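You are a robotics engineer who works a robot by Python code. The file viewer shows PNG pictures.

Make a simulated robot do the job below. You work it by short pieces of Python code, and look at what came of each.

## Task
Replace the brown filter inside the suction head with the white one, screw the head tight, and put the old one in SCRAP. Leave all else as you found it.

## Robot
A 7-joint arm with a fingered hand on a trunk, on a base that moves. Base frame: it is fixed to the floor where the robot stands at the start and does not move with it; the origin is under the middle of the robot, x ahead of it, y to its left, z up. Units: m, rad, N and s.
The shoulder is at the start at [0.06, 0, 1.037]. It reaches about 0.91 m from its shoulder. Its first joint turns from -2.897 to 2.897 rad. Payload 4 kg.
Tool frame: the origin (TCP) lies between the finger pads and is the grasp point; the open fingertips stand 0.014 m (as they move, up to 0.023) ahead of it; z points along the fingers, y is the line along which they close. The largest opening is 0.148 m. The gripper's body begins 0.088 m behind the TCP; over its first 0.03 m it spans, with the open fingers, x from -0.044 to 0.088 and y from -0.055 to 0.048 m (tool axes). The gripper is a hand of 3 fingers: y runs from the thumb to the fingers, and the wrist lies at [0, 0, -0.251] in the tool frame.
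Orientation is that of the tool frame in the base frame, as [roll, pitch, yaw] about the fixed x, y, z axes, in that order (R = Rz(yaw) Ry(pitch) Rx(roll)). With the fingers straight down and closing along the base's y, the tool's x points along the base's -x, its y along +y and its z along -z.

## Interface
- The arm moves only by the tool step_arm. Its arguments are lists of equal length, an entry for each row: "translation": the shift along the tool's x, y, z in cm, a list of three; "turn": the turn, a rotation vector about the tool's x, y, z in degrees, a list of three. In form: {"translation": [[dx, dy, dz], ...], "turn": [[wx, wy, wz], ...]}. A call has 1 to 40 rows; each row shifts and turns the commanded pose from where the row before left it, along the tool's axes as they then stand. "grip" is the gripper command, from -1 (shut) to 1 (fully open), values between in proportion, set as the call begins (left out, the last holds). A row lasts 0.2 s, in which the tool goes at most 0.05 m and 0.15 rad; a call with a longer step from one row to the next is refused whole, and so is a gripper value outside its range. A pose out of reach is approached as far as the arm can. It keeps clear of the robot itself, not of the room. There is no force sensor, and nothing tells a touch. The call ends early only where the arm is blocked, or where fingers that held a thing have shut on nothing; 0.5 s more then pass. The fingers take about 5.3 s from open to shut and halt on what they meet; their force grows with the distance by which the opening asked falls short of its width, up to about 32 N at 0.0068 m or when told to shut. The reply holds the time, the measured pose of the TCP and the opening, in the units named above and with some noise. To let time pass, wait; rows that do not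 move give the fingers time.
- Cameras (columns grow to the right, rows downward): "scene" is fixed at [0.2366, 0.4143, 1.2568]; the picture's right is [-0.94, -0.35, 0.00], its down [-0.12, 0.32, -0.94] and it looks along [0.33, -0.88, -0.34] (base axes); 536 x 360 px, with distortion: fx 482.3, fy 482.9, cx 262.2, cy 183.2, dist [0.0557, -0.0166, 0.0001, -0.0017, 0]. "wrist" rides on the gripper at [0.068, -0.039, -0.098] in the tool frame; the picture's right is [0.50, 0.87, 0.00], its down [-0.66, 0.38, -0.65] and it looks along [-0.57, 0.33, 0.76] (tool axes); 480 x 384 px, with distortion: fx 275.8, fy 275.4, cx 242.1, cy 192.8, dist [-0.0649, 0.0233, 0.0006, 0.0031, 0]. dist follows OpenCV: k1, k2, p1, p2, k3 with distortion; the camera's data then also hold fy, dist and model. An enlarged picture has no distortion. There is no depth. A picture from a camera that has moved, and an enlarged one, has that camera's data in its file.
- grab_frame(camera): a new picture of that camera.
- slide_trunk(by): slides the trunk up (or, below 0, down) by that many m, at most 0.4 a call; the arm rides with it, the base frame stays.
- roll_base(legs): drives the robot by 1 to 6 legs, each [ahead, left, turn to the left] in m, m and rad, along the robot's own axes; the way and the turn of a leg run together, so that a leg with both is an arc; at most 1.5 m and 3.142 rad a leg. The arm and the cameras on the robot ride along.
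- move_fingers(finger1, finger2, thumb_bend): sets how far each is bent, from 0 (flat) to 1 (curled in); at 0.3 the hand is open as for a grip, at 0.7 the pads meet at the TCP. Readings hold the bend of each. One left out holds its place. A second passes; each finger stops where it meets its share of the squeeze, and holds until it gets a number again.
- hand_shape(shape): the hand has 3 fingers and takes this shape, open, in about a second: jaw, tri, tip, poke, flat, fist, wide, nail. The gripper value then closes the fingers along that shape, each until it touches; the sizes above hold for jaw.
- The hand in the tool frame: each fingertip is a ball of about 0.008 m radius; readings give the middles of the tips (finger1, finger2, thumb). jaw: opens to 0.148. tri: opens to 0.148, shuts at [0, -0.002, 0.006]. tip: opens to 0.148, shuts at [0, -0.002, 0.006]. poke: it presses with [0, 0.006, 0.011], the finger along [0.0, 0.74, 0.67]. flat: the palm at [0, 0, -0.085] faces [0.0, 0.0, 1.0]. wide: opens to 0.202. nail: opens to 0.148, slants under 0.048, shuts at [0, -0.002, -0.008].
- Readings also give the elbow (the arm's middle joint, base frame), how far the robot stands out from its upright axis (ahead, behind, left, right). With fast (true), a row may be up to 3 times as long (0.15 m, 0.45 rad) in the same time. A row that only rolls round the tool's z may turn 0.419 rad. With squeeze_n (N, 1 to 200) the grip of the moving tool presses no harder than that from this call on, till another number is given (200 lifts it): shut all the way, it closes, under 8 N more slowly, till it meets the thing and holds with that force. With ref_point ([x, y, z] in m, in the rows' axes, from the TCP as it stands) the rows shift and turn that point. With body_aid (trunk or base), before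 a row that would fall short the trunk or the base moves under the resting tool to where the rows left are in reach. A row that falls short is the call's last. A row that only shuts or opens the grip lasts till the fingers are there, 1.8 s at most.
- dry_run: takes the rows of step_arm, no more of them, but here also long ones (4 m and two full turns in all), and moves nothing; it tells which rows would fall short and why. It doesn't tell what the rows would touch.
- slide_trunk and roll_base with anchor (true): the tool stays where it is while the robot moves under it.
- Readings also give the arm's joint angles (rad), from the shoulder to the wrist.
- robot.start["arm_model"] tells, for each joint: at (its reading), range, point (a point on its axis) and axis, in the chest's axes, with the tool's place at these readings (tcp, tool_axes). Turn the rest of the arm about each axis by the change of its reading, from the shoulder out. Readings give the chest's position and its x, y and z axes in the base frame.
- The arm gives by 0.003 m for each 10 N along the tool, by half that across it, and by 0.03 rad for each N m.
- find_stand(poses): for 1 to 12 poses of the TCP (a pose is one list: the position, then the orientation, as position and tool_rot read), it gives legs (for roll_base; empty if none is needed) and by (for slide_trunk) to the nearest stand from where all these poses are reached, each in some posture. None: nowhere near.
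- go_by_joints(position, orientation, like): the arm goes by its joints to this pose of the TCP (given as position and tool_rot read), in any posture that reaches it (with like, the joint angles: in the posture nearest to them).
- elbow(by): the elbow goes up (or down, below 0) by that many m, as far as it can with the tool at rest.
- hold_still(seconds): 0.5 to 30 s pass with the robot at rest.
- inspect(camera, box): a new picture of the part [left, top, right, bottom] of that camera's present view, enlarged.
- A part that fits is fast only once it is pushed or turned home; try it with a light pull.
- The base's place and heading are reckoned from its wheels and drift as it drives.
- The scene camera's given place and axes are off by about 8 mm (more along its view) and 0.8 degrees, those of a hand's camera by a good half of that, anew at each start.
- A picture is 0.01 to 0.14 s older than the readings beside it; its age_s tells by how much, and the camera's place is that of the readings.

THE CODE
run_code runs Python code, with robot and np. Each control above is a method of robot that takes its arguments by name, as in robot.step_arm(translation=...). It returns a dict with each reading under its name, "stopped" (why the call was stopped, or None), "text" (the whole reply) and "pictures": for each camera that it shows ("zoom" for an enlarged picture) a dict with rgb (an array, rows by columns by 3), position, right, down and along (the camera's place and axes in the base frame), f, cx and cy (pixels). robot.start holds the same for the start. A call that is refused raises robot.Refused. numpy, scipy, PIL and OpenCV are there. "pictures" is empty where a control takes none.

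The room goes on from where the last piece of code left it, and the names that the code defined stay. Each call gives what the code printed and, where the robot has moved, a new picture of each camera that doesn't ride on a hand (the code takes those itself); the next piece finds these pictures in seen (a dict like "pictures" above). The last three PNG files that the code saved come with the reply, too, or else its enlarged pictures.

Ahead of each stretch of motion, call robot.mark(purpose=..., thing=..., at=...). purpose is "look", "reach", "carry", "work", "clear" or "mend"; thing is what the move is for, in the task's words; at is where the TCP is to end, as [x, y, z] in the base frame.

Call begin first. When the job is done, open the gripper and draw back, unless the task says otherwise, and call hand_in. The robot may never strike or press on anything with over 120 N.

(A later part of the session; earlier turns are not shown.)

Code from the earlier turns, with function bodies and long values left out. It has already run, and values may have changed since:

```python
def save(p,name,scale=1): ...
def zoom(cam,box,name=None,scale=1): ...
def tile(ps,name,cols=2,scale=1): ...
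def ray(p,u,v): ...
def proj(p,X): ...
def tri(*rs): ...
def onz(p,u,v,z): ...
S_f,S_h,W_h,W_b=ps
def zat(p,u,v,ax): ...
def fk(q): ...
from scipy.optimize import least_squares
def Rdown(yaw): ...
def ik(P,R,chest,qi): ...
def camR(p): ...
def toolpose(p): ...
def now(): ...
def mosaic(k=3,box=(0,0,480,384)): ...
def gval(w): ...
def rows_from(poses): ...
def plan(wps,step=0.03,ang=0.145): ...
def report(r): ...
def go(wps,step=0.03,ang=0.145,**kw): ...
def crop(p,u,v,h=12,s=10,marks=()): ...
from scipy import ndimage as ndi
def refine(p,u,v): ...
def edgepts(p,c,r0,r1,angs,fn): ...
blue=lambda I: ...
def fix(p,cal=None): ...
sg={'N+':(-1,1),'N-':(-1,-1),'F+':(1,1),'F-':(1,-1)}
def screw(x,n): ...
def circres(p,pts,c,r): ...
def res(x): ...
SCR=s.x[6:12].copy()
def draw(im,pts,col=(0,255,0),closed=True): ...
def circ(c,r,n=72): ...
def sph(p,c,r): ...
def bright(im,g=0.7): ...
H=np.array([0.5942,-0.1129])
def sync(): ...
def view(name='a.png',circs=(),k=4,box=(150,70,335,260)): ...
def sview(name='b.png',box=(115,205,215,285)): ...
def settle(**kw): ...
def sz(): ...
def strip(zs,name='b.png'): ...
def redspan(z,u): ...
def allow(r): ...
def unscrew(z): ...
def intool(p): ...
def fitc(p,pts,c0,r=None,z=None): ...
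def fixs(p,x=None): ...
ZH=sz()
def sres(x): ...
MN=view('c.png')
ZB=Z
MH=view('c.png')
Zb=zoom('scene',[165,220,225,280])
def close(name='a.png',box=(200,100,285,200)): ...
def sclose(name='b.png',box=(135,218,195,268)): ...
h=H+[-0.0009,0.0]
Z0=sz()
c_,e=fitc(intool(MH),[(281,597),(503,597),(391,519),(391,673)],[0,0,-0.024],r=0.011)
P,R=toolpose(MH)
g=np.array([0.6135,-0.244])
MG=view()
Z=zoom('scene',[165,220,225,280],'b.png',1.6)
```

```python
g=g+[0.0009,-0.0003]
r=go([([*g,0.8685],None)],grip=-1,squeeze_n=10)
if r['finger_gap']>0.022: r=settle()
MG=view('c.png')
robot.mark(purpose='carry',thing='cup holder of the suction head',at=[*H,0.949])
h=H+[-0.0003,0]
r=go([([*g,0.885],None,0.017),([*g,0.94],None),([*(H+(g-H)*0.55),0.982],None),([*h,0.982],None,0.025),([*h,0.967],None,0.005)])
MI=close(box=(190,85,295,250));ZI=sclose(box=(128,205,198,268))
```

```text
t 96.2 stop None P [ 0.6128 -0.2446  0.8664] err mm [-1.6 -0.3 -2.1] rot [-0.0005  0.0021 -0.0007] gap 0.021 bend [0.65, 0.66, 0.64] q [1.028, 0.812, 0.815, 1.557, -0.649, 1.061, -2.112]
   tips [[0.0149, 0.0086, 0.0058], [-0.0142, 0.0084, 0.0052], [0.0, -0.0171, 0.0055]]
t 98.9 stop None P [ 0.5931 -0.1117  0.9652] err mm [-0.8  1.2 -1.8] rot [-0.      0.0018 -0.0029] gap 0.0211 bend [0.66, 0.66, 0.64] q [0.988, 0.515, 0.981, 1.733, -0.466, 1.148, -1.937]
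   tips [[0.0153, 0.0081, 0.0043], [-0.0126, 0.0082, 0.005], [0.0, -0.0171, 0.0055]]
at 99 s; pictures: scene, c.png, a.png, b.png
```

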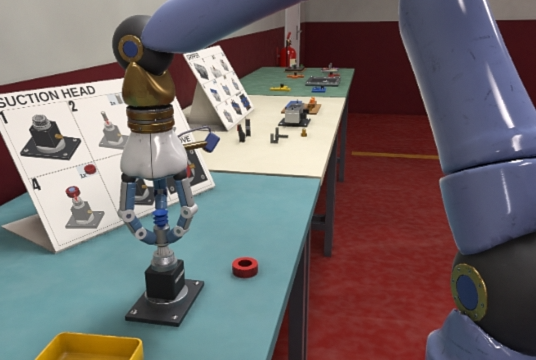

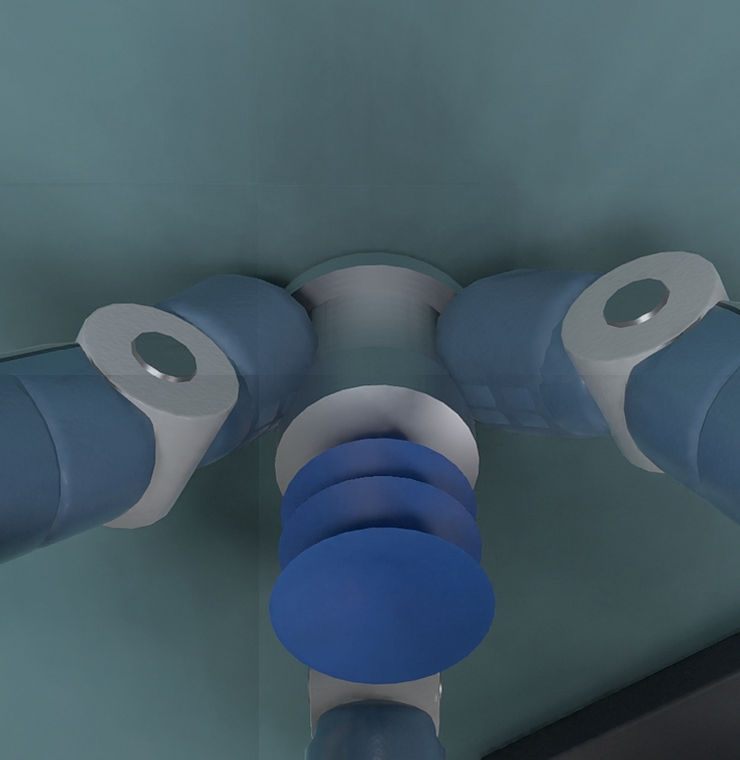

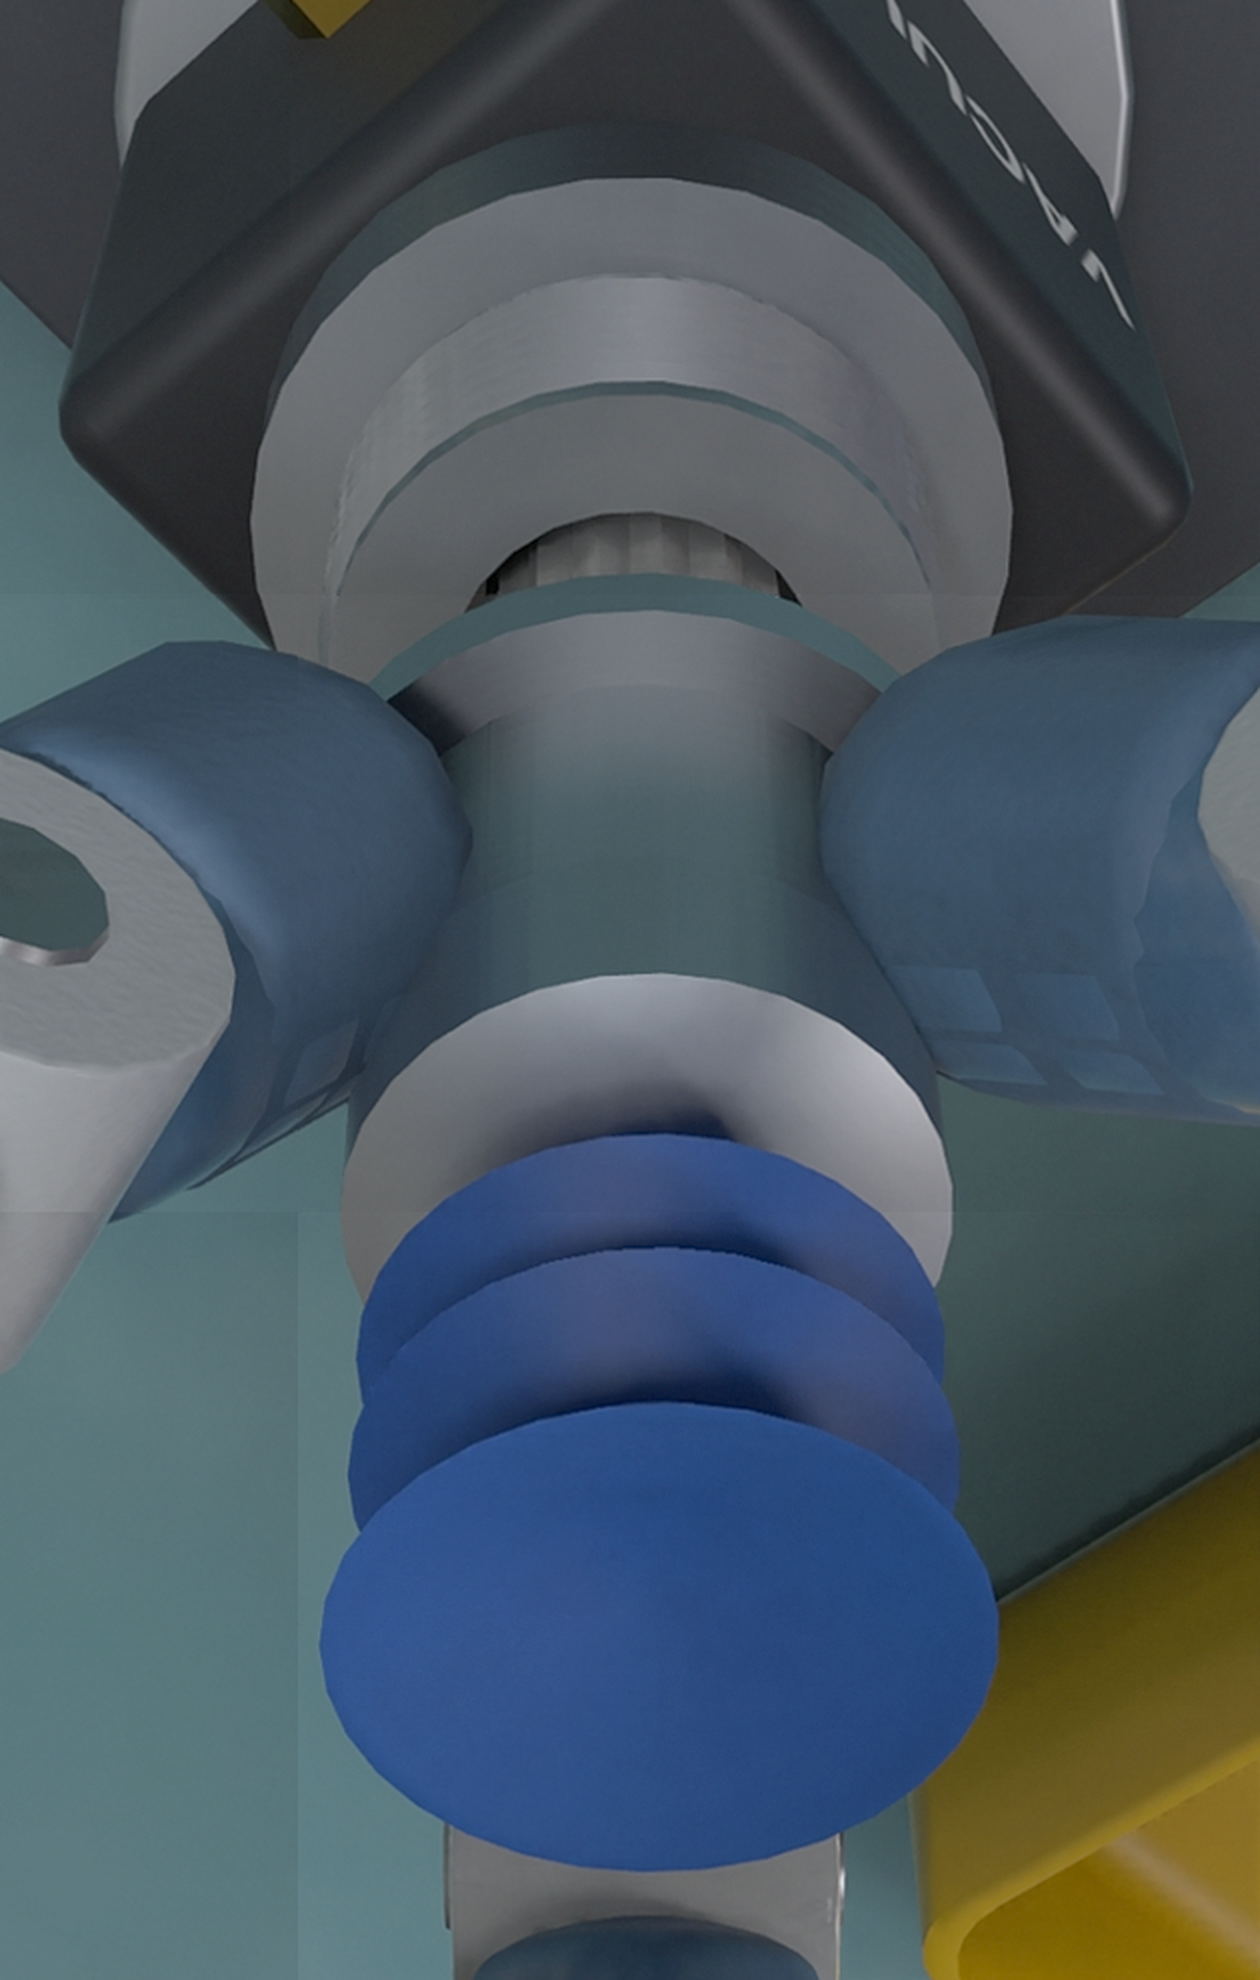

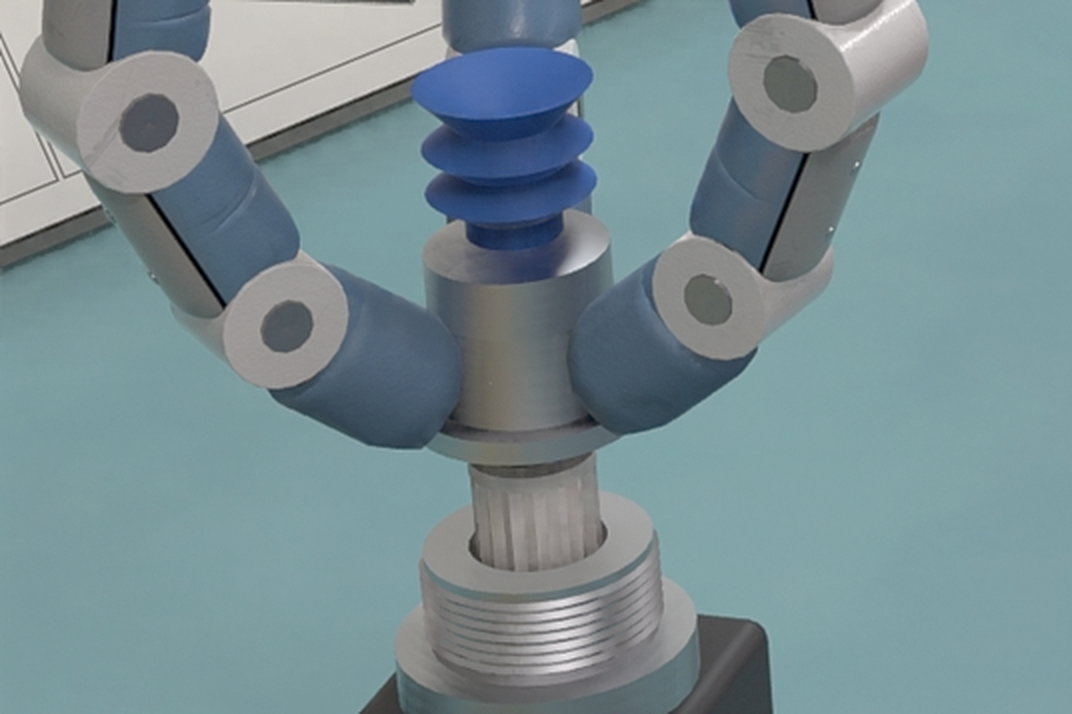

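```python
h=H+[-0.0006,0]
r=go([([*h,0.958],None,0.0023)])
ZI=sclose('c.png',box=(128,205,198,268))
MG=view()
P,_=now()
if P[2]<0.9605:
    r=go([([*h,0.9493],None,0.003)])
MG=view();Z=sz();strip([ZH,Z])
```

```text
t 100.1 stop None P [ 0.5915 -0.113   0.9569] err mm [-2.1 -0.1 -1.1] rot [0.0011 0.0019 0.0003] gap 0.0211 bend [0.66, 0.66, 0.64] q [0.988, 0.522, 0.974, 1.752, -0.475, 1.124, -1.93]
   tips [[0.0153, 0.0081, 0.0043], [-0.0126, 0.0082, 0.005], [0.0, -0.0171, 0.0055]]
t 101.2 stop None P [ 0.5923 -0.1137  0.9491] err mm [-1.3 -0.8 -0.2] rot [-0.0004  0.0018 -0.0024] gap 0.0212 bend [0.66, 0.66, 0.64] q [0.979, 0.536, 0.962, 1.763, -0.487, 1.105, -1.923]
   tips [[0.0153, 0.0081, 0.0043], [-0.0126, 0.0082, 0.005], [0.0, -0.0171, 0.0055]]
at 101 s; pictures: scene, c.png, a.png, b.png
```

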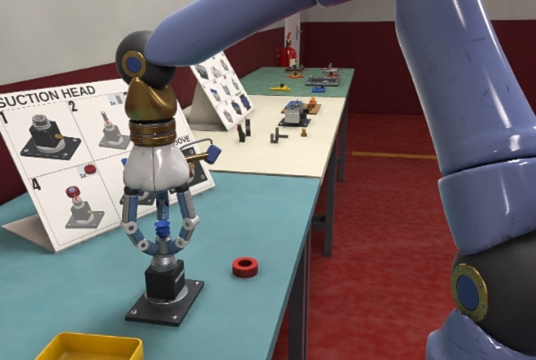

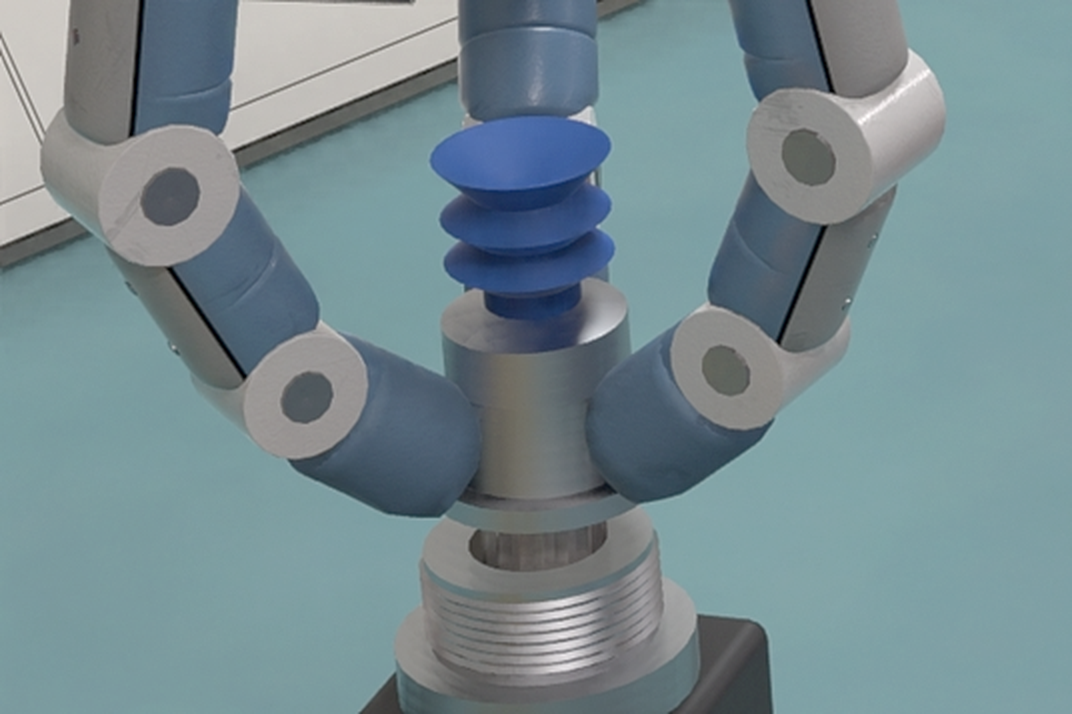

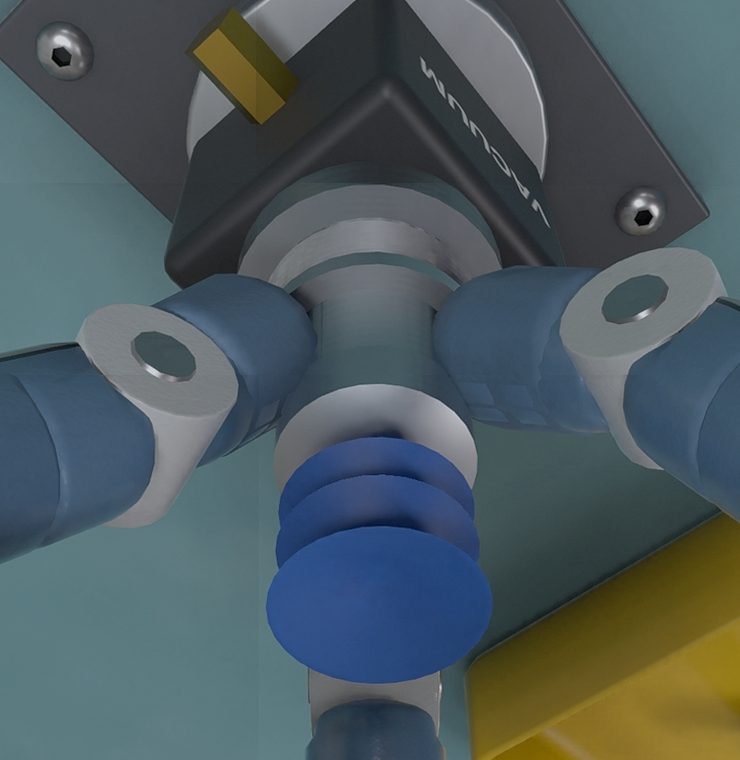

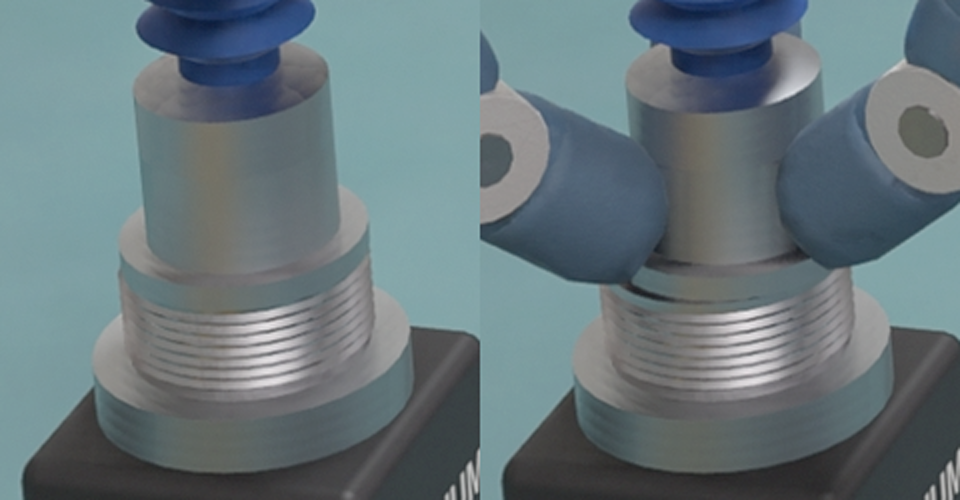

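```python
h=h+[0.0009,0.0011]
r=go([([*h,0.9492],None),([*h,0.9484],None)])
MG=view();Z=sz();strip([S_h,ZH,Z])
```

```text
t 101.7 stop None P [ 0.5938 -0.1116  0.9473] err mm [-0.7  0.2 -1.1] rot [-0.002   0.0016 -0.003 ] gap 0.0211 bend [0.66, 0.66, 0.64] q [0.976, 0.536, 0.962, 1.761, -0.489, 1.105, -1.92]
   tips [[0.0153, 0.0081, 0.0043], [-0.014, 0.0076, 0.0051], [0.0, -0.0171, 0.0055]]
at 102 s; pictures: scene, a.png, b.png
```

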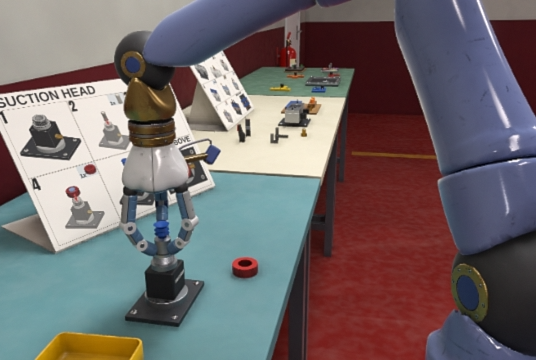

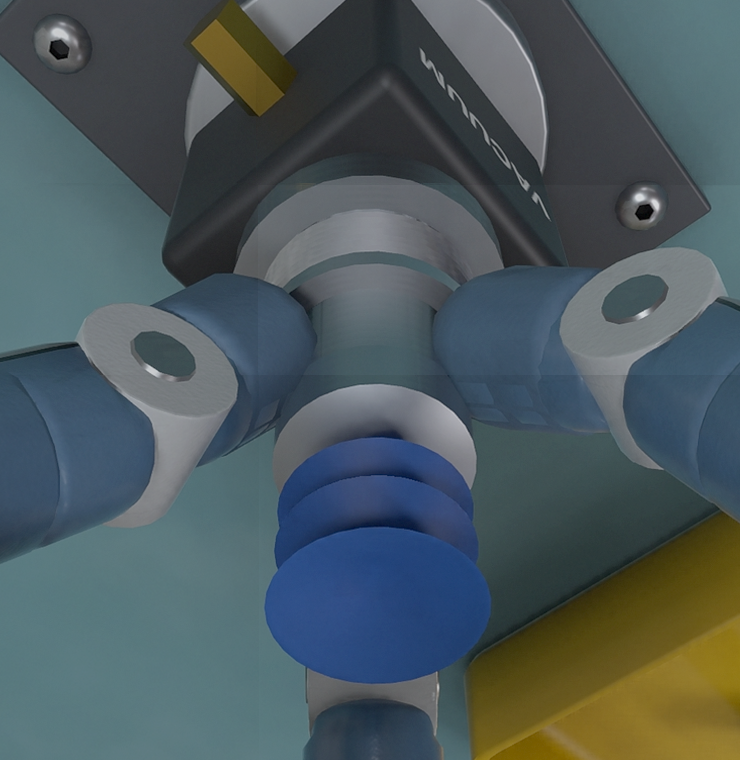

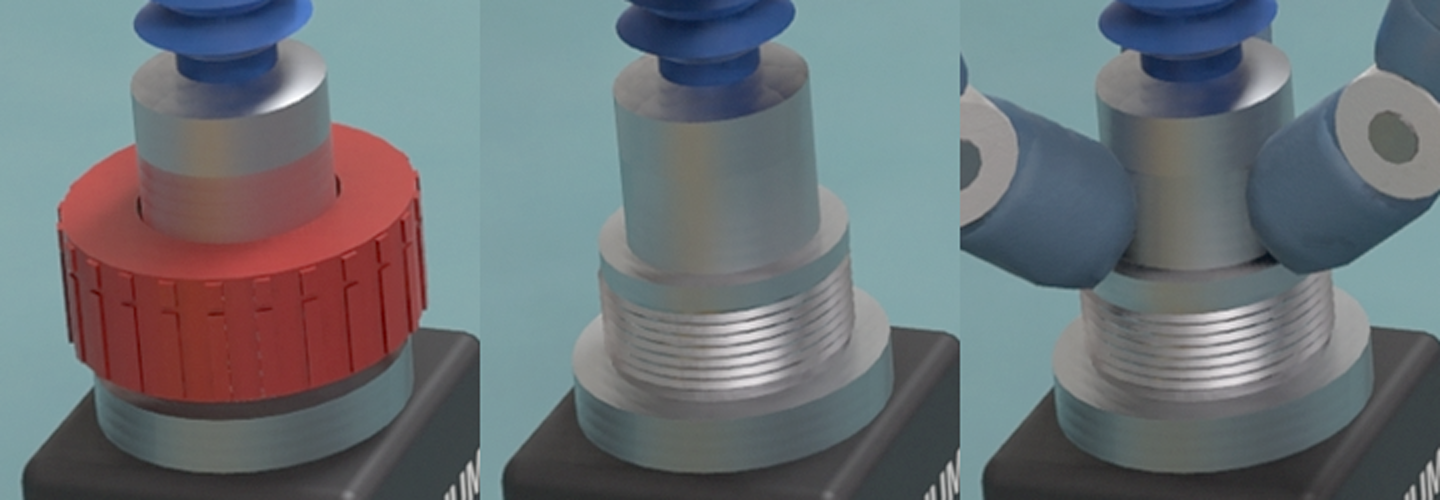

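```python
robot.mark(purpose='clear',thing='cup holder of the suction head',at=[*H,0.998])
r=settle(grip=gval(0.06))
MHS=view('c.png');ZHS=sz()
g=np.array([0.519,-0.233])
robot.mark(purpose='reach',thing='red ring nut of the suction head',at=[*g,0.8612])
r=go([([*h,0.996],None,0.017),([*(H+(g-H)*0.45),0.998],None),([*g,0.94],None),([*g,0.88],None),([*g,0.8614],None,0.007)])
MG=view();Z=zoom('scene',[215,240,275,290]);ZHS=sz();tile([Z,ZHS],'b.png',2,1.3)
```

```text
t 103.2 stop None P [ 0.5939 -0.1116  0.947 ] err mm [-0.6  0.2 -1.4] rot [-0.0017  0.0013 -0.0027] gap 0.0605 bend [0.54, 0.54, 0.54] q [0.976, 0.536, 0.962, 1.761, -0.489, 1.105, -1.92]
   tips [[0.0329, 0.0182, 0.0047], [-0.033, 0.0187, 0.0063], [0.0002, -0.0375, 0.0045]]
t 106.6 stop None P [ 0.516  -0.232   0.8638] err mm [-3.   1.   2.4] rot [-0.0013 -0.0015 -0.0001] gap 0.0606 bend [0.54, 0.54, 0.54] q [1.244, 0.602, 0.85, 1.943, -0.593, 0.866, -2.149]
   tips [[0.033, 0.019, 0.0046], [-0.033, 0.0187, 0.0045], [0.0007, -0.0378, 0.0062]]
at 107 s; pictures: scene, c.png, a.png, b.png
```

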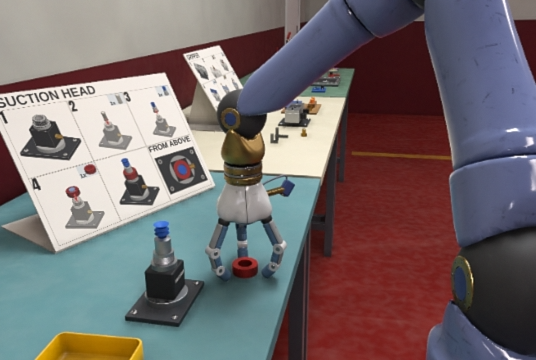

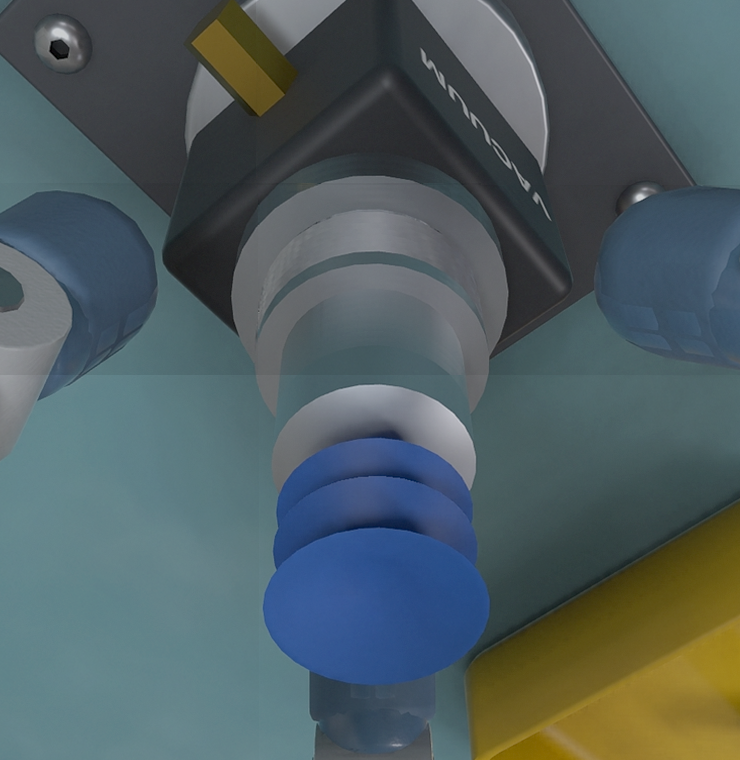

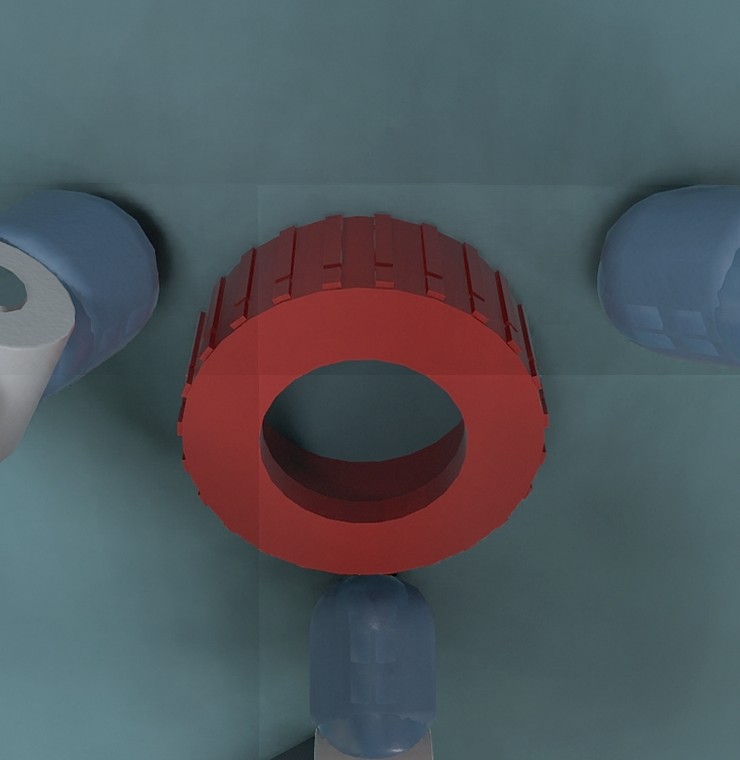

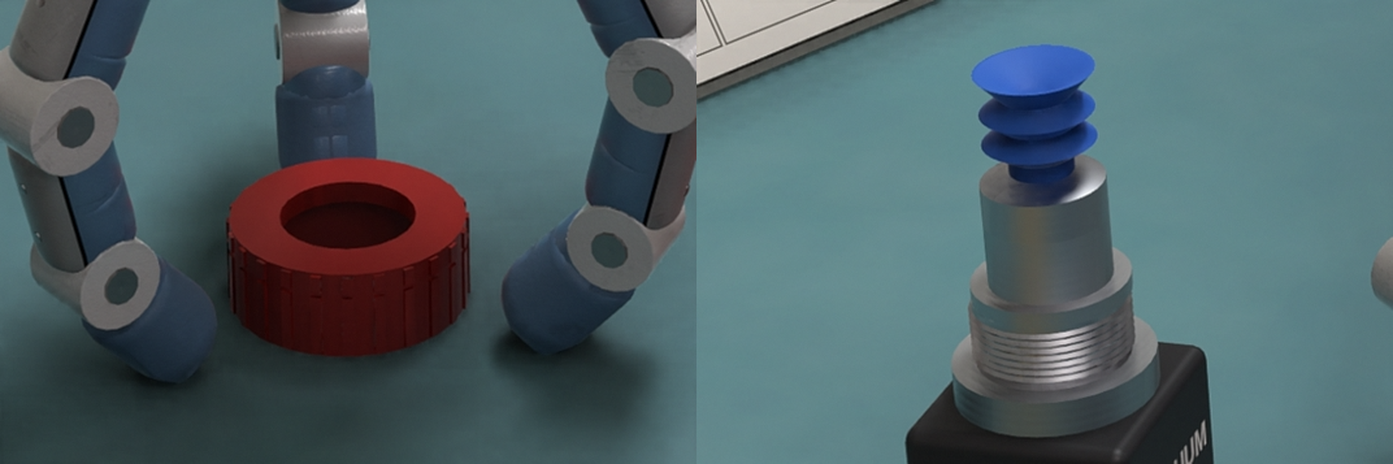

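```python
red=lambda I:(I[...,0]-I[...,1])
def ringfit(M,c):
    pts=edgepts(M,c,60,120,range(0,360,15),lambda I:-red(I))
    # keep the outermost strong edge: the lip of the hole
    F=ndi.gaussian_filter(red(M['rgb'].astype(float)),1.0);out=[]
    for a in np.radians(range(0,360,15)):
        r0=1/np.sqrt((np.cos(a)/102)**2+(np.sin(a)/81)**2);rr=np.arange(r0-9,r0+9,0.2);x=c[0]+rr*np.cos(a);y=c[1]+rr*np.sin(a)
        gdt=ndi.gaussian_filter1d(ndi.map_coordinates(F,[y,x],order=1),4,order=1);i=gdt.argmax();out.append((x[i],y[i]))
    return fitc(intool(M),out,[0,0,0],r=0.012)
print(ringfit(MG,(363,441)));print(ringfit(MN,(381,446)))
print(fitc(intool(MG),[(182,430),(546,430),(363,288),(363,574)],[0,0,0],r=0.0215),fitc(intool(MN),[(200,436),(562,436),(381,294),(381,579)],[0,0,0],r=0.0215))
print(r['text'])
```

```text
(array([-0.0002, -0.0013,  0.0007]), array([-0.3, -0.2,  0.2,  0.4, -0.1,  0. ,  0. , -0.1, -0.1,  0.1, -0.1,
       -0.2, -0.1,  0.4, -0.1, -0.2,  0.3,  0.2, -0.3, -0.2,  0.1,  0.1,
        0.2, -0.1]))
(array([0.0002, 0.0008, 0.0007]), array([-0.6, -0.2,  0.2,  0.1,  0.2,  0.4,  0.1,  0.2,  0.1, -0.2, -0.4,
       -0.4,  0.1,  0. , -0.2,  0. ,  0.5,  0.3, -0.1, -0.1,  0.2,  0.1,
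       -0. , -0.3]))
(array([-0.0021, -0.0001,  0.0036]), array([ 0.4,  0.4, -0.4, -0.4])) (array([-0.0017,  0.002 ,  0.0034]), array([-0.1, -0.1,  0.1,  0.1]))
clock: 106.6
position: [0.5165, -0.2315, 0.8638]
tool_rot: [-3.139, 0.0, -2.64]
finger_gap: 0.0606
shape: jaw
bend: [0.54, 0.54, 0.54]
fingertips: [[0.033, 0.019, 0.0046], [-0.033, 0.0187, 0.0045], [0.0007, -0.0378, 0.0062]]
joint angles: [1.244, 0.602, 0.85, 1.943, -0.593, 0.866, -2.149]
elbow: [0.2545, -0.1914, 1.3011]
joints allow a turn about the tool's z of: [6.283, -1.222]
trunk travel left (down, up): [-0.472, 0.118]
robot x, y, heading: [0.101, 0.0002, 0.002]
stands out: [0.466, 0.319, 0.313, 0.327]
chest position: [0.0996, 0.0007, 1.0384]
chest axes: [[1.0, 0.0021, 0.0006], [-0.0021, 1.0, -0.0003], [-0.0006, 0.0003, 1.0]]
at 107 s; pictures: none, as the robot has not moved
```

```python
g=g+[0.0008,-0.001]
r=go([([*g,0.8632],None)],grip=-1,squeeze_n=200)
r=settle(grip=-1)
MG=view('c.png')
robot.mark(purpose='carry',thing='red ring nut of the suction head',at=[*H,0.941])
if 0.03<r['finger_gap']<0.044:
    r=go([([*g,0.88],None,0.017),([*g,0.945],None),([*(H+(g-H)*0.5),1.003],None),([*H,1.003],None,0.025),([*H,0.9945],None,0.004)])
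MR=view();ZI=sclose(box=(120,190,200,250))
```

```text
t 107.3 stop None P [ 0.5185 -0.2337  0.8653] err mm [-1.3  0.3  2.1] rot [ 0.002   0.001  -0.0011] gap 0.0482 bend [0.56, 0.56, 0.58] q [1.244, 0.606, 0.85, 1.93, -0.588, 0.878, -2.155]
   tips [[0.0299, 0.0187, 0.0064], [-0.0301, 0.017, 0.0062], [-0.0002, -0.029, 0.0058]]
t 108.1 stop None P [ 0.5199 -0.2338  0.8631] err mm [ 0.1  0.2 -0.1] rot [ 0.0011 -0.0014 -0.0002] gap 0.0345 bend [0.6, 0.6, 0.62] q [1.244, 0.606, 0.848, 1.934, -0.592, 0.871, -2.154]
   tips [[0.023, 0.0142, 0.0047], [-0.0238, 0.0134, 0.0047], [0.0002, -0.0204, 0.0055]]
t 111.4 stop None P [ 0.5927 -0.113   0.9947] err mm [-1.5 -0.1  0.2] rot [ 0.0012  0.0008 -0.0011] gap 0.0353 bend [0.61, 0.6, 0.63] q [1.005, 0.48, 1.004, 1.686, -0.428, 1.216, -1.967]
   tips [[0.0212, 0.0129, 0.0039], [-0.0238, 0.0134, 0.0047], [-0.0004, -0.0191, 0.004]]
at 111 s; pictures: scene, c.png, a.png, b.png
```

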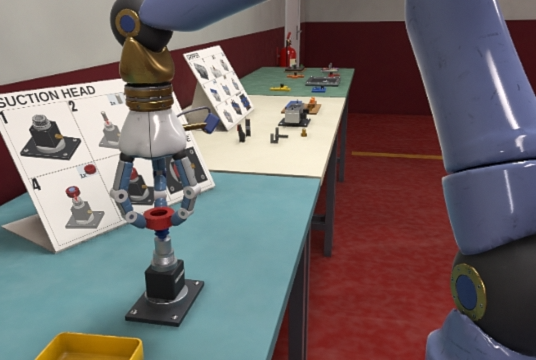

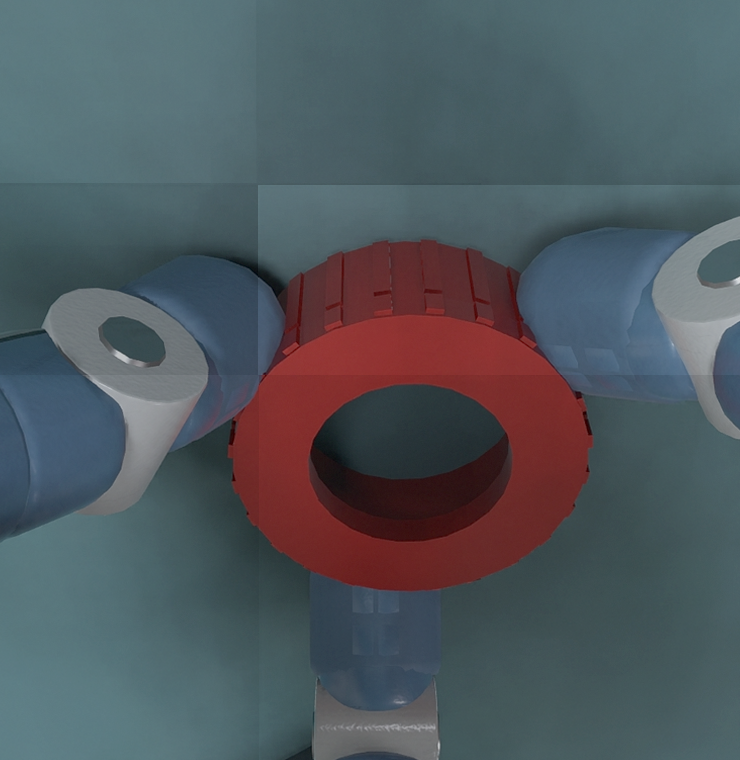

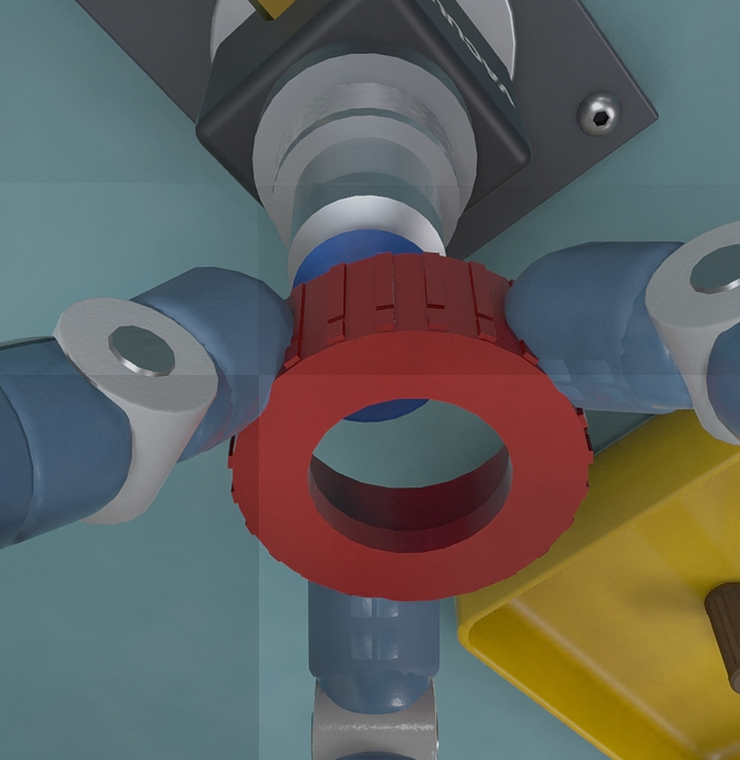

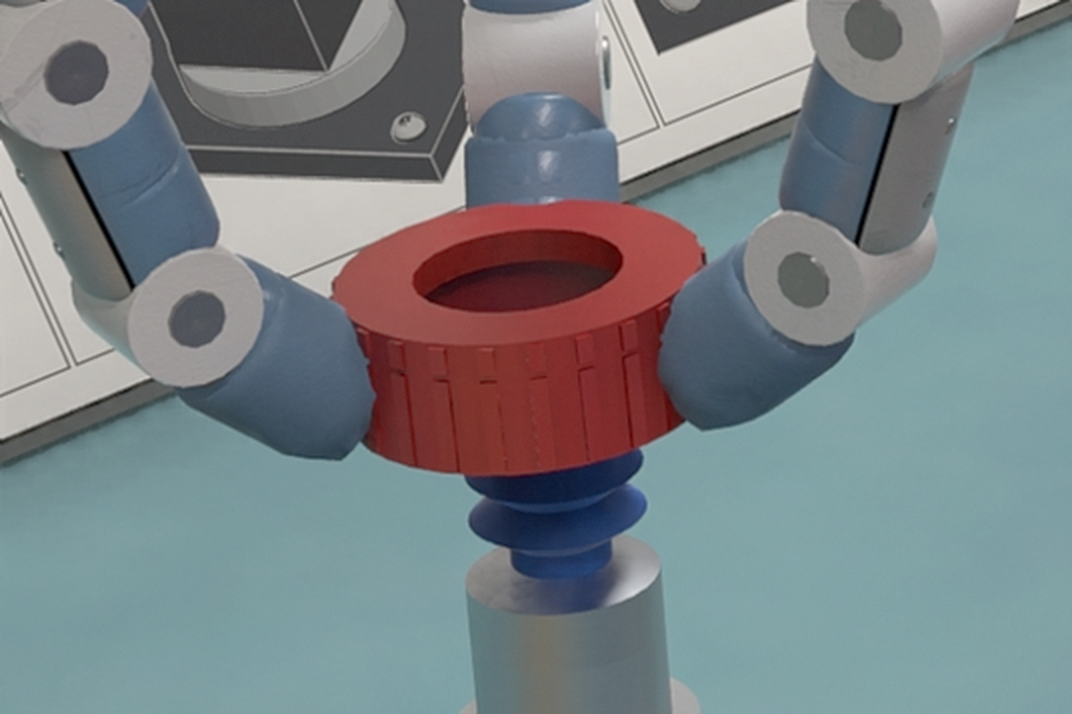

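```python
def circ3(c,n,r,angs):
    n=np.array(n,float);n/=np.linalg.norm(n);e=np.cross([0,1,0],n);e/=np.linalg.norm(e);g=np.cross(n,e);a=np.radians(angs)[:,None]
    return np.array(c)+r*(np.cos(a)*e+np.sin(a)*g)
def ell_edges(p,c,a,b,th,fn,w=7,angs=range(0,360,10),sgn=1):
    F=ndi.gaussian_filter(fn(p['rgb'].astype(float)),0.8);out=[]
    for t in np.radians(angs):
        r0=1/np.sqrt((np.cos(t-th)/a)**2+(np.sin(t-th)/b)**2);rr=np.arange(r0-w,r0+w,0.1);x=c[0]+rr*np.cos(t);y=c[1]+rr*np.sin(t)
        gd=sgn*ndi.gaussian_filter1d(ndi.map_coordinates(F,[y,x],order=1),6,order=1);i=gd.argmax();out.append((x[i],y[i]))
    return np.array(out)
def c3res(p,pts,c,n,r):
    out=[];n=np.array(n)/np.linalg.norm(n)
    for u,v in pts:
        o,d=ray(p,u,v);X=o+d*((c-o)@n)/(d@n);Y=c+(X-c)/np.linalg.norm(X-c)*r
        out.append(np.sign(np.linalg.norm(X-c)-r)*np.linalg.norm(proj(p,Y)[0]-[u,v]))
    return np.array(out)
def screws_in(M):
    p=fix(M);out={}
    for n in sg:
        u,v=proj(p,screw(SCR,n))[0]
        if not(15<u<M['rgb'].shape[1]-15 and 15<v<M['rgb'].shape[0]-15):continue
        G=M['rgb'].mean(2);sc=ndi.gaussian_filter(G,3)-ndi.gaussian_filter(G,9)
        w=sc[int(v)-14:int(v)+15,int(u)-14:int(u)+15];i,j=np.unravel_index(w.argmin(),w.shape)
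        if w.min()<-18: out[n]=refine(M,int(u)-14+j,int(v)-14+i)
    return out
MS=mosaic(4,(120,0,360,190));so=screws_in(MS);print(so)
ew=ell_edges(MR,(410,475),102,77,0,red);es=ell_edges(ZI,(259,135.5),53,20.5,-0.1,red,w=3.5)
def shifted(p,d): q=dict(p);q['position']=p['position']+d;return q
def f(x):
    n=[x[3],x[4],1];out=list(c3res(shifted(fix(MR),x[5:8]),ew,x[:3],n,0.012))+list(c3res(fixs(ZI),es,x[:3],n,0.012))
    for k,uv in so.items(): out+=list(2*(proj(shifted(fix(MS),x[5:8]),screw(SCR,k))[0]-uv))
    return np.r_[out,x[5:8]/0.001*0.5]
s=least_squares(f,np.r_[H,0.995,0,0,0,0,0],x_scale=0.001,loss='soft_l1');print(s.x,np.round(s.fun,1));RING=s.x.copy()
tile([crop(MR,410,475,120,3,ew),crop(ZI,259,135,60,6,es)],'a.png');save({'rgb':bright(MS['rgb'])},'b.png')
```

```text
{'N+': (np.float64(720.2396853665776), np.float64(398.22443603443156)), 'N-': (np.int64(448), np.int64(17)), 'F-': (np.float64(224.21448308270678), np.float64(252.79957706766916))}
[ 0.5923 -0.107   0.9933  0.0087  0.0078  0.001   0.0002 -0.0012] [ 0.4  0.6  0.9  0.5 -0.   0.1 -0.1  0.2  0.3  0.   0.3 -0.4  0.1  0.1
 -0.1 -0.1  0.5  0.7  0.5  0.2  0.3  0.5  0.4 -0.2  0.5 -0.2  0.4 -0.2
  0.3  0.1  0.7  0.   0.5  0.4  0.2  0.5 -1.  -0.4 -0.1 -0.3 -0.3 -0.
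 -0.  -0.   0.   0.   0.   0.1  0.2 -0.   0.8  1.1  1.6  0.6  0.4  0.7
  0.4 -0.3 -0.2 -0.3 -0.1  0.1  0.1  0.1  0.1  0.2  0.  -0.1  0.4  0.7
  0.2 -0.6  2.3 -5.1  0.4  0.8 -0.6 -5.   0.5  0.1 -0.6]
at 111 s; pictures: a.png, b.png
```

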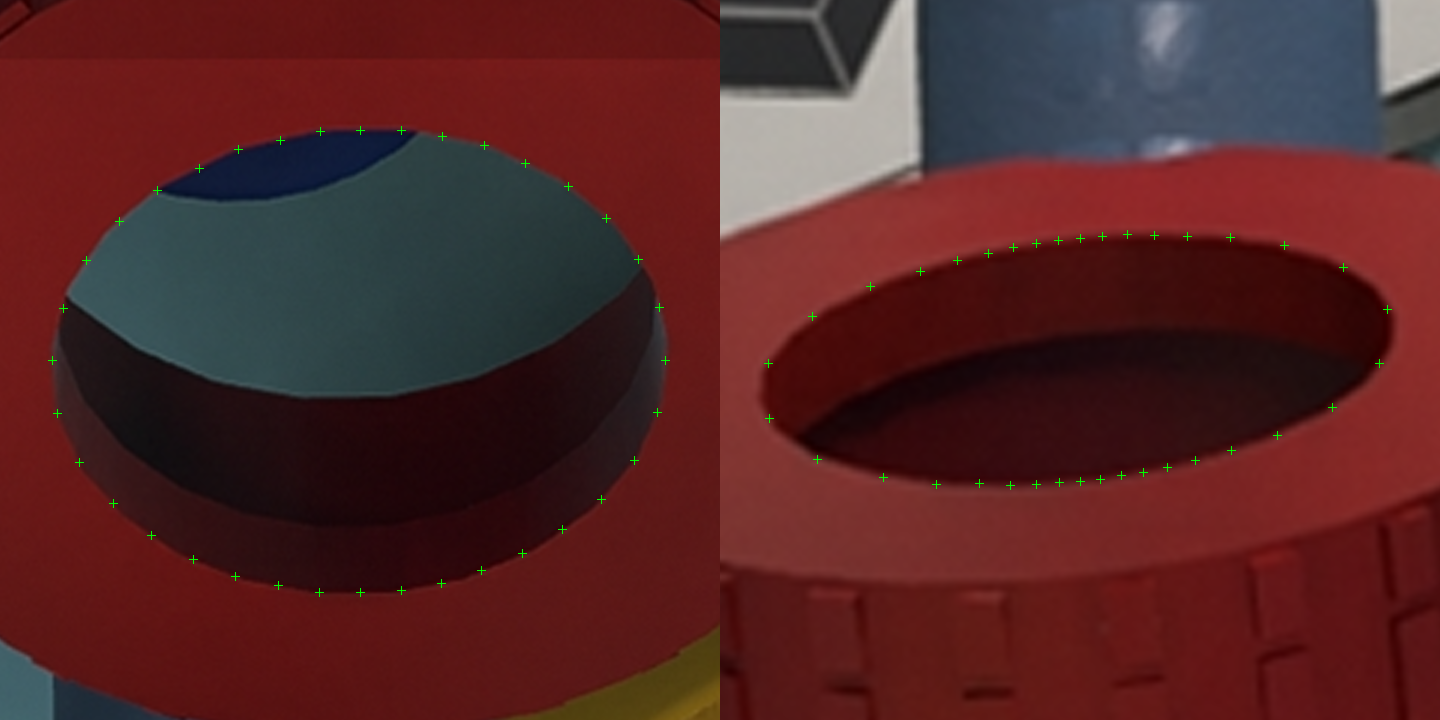

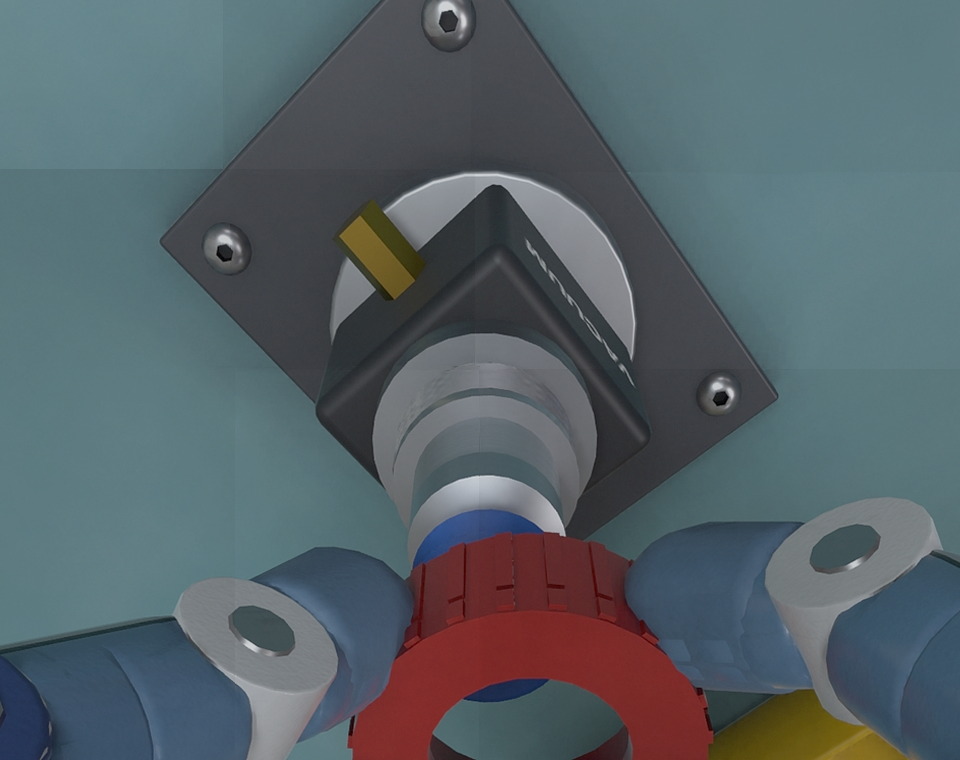

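```python
h=H+[0.0014,-0.0058]
r=go([([*h,0.9945],None,0.004),([*h,0.982],None,0.004)])
MR=view();ZI=sclose(box=(120,195,200,255))
```

```text
t 113.1 stop None P [ 0.5953 -0.119   0.9826] err mm [-0.3 -0.3  0.6] rot [ 0.0012  0.0006 -0.0026] gap 0.0354 bend [0.61, 0.6, 0.63] q [1.002, 0.501, 0.986, 1.693, -0.445, 1.192, -1.969]
   tips [[0.0218, 0.0135, 0.0045], [-0.0239, 0.0133, 0.0049], [-0.0004, -0.0191, 0.004]]
at 113 s; pictures: scene, a.png, b.png
```

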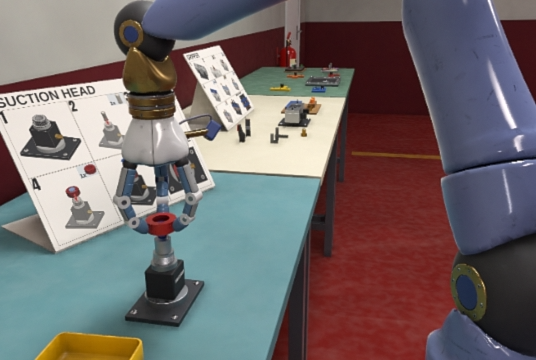

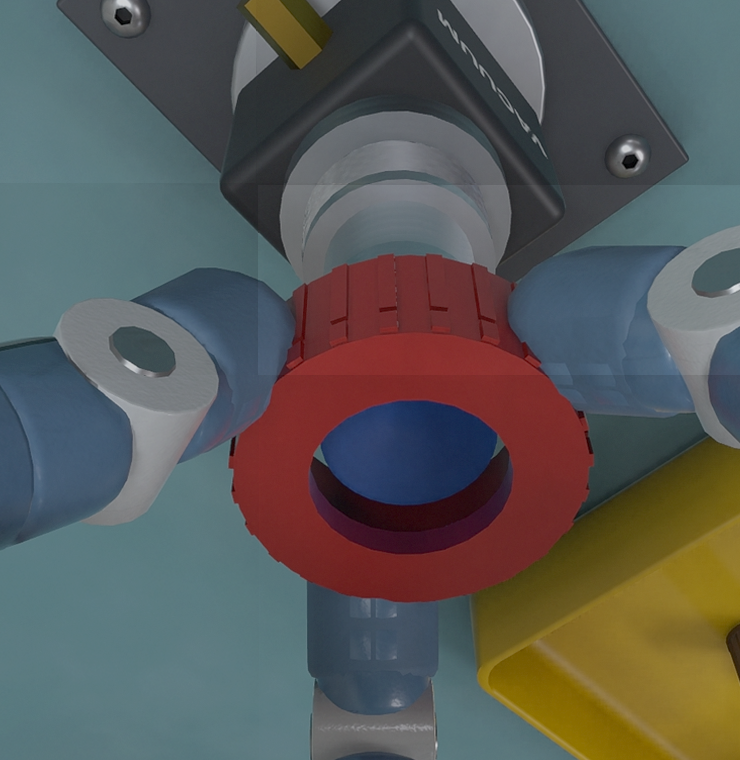

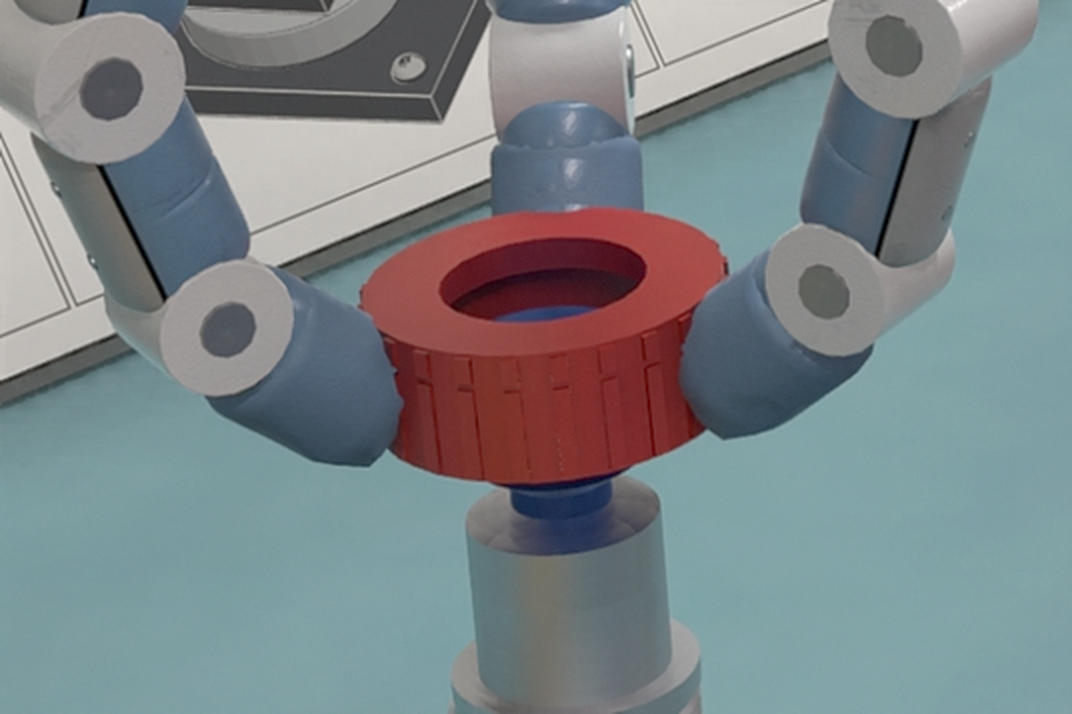

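```python
r=go([([*h,0.974],None,0.0027),([*h,0.9595],None,0.004)])
MR=view();Z=sz();strip([ZHS,Z])
```

```text
t 115.0 stop None P [ 0.5942 -0.1195  0.9597] err mm [-1.4 -0.8  0.2] rot [-0.0004  0.0002 -0.0013] gap 0.0359 bend [0.61, 0.6, 0.62] q [0.988, 0.524, 0.965, 1.733, -0.469, 1.136, -1.95]
   tips [[0.0218, 0.0135, 0.0045], [-0.024, 0.0137, 0.0045], [-0.0004, -0.0191, 0.004]]
at 115 s; pictures: scene, a.png, b.png
```

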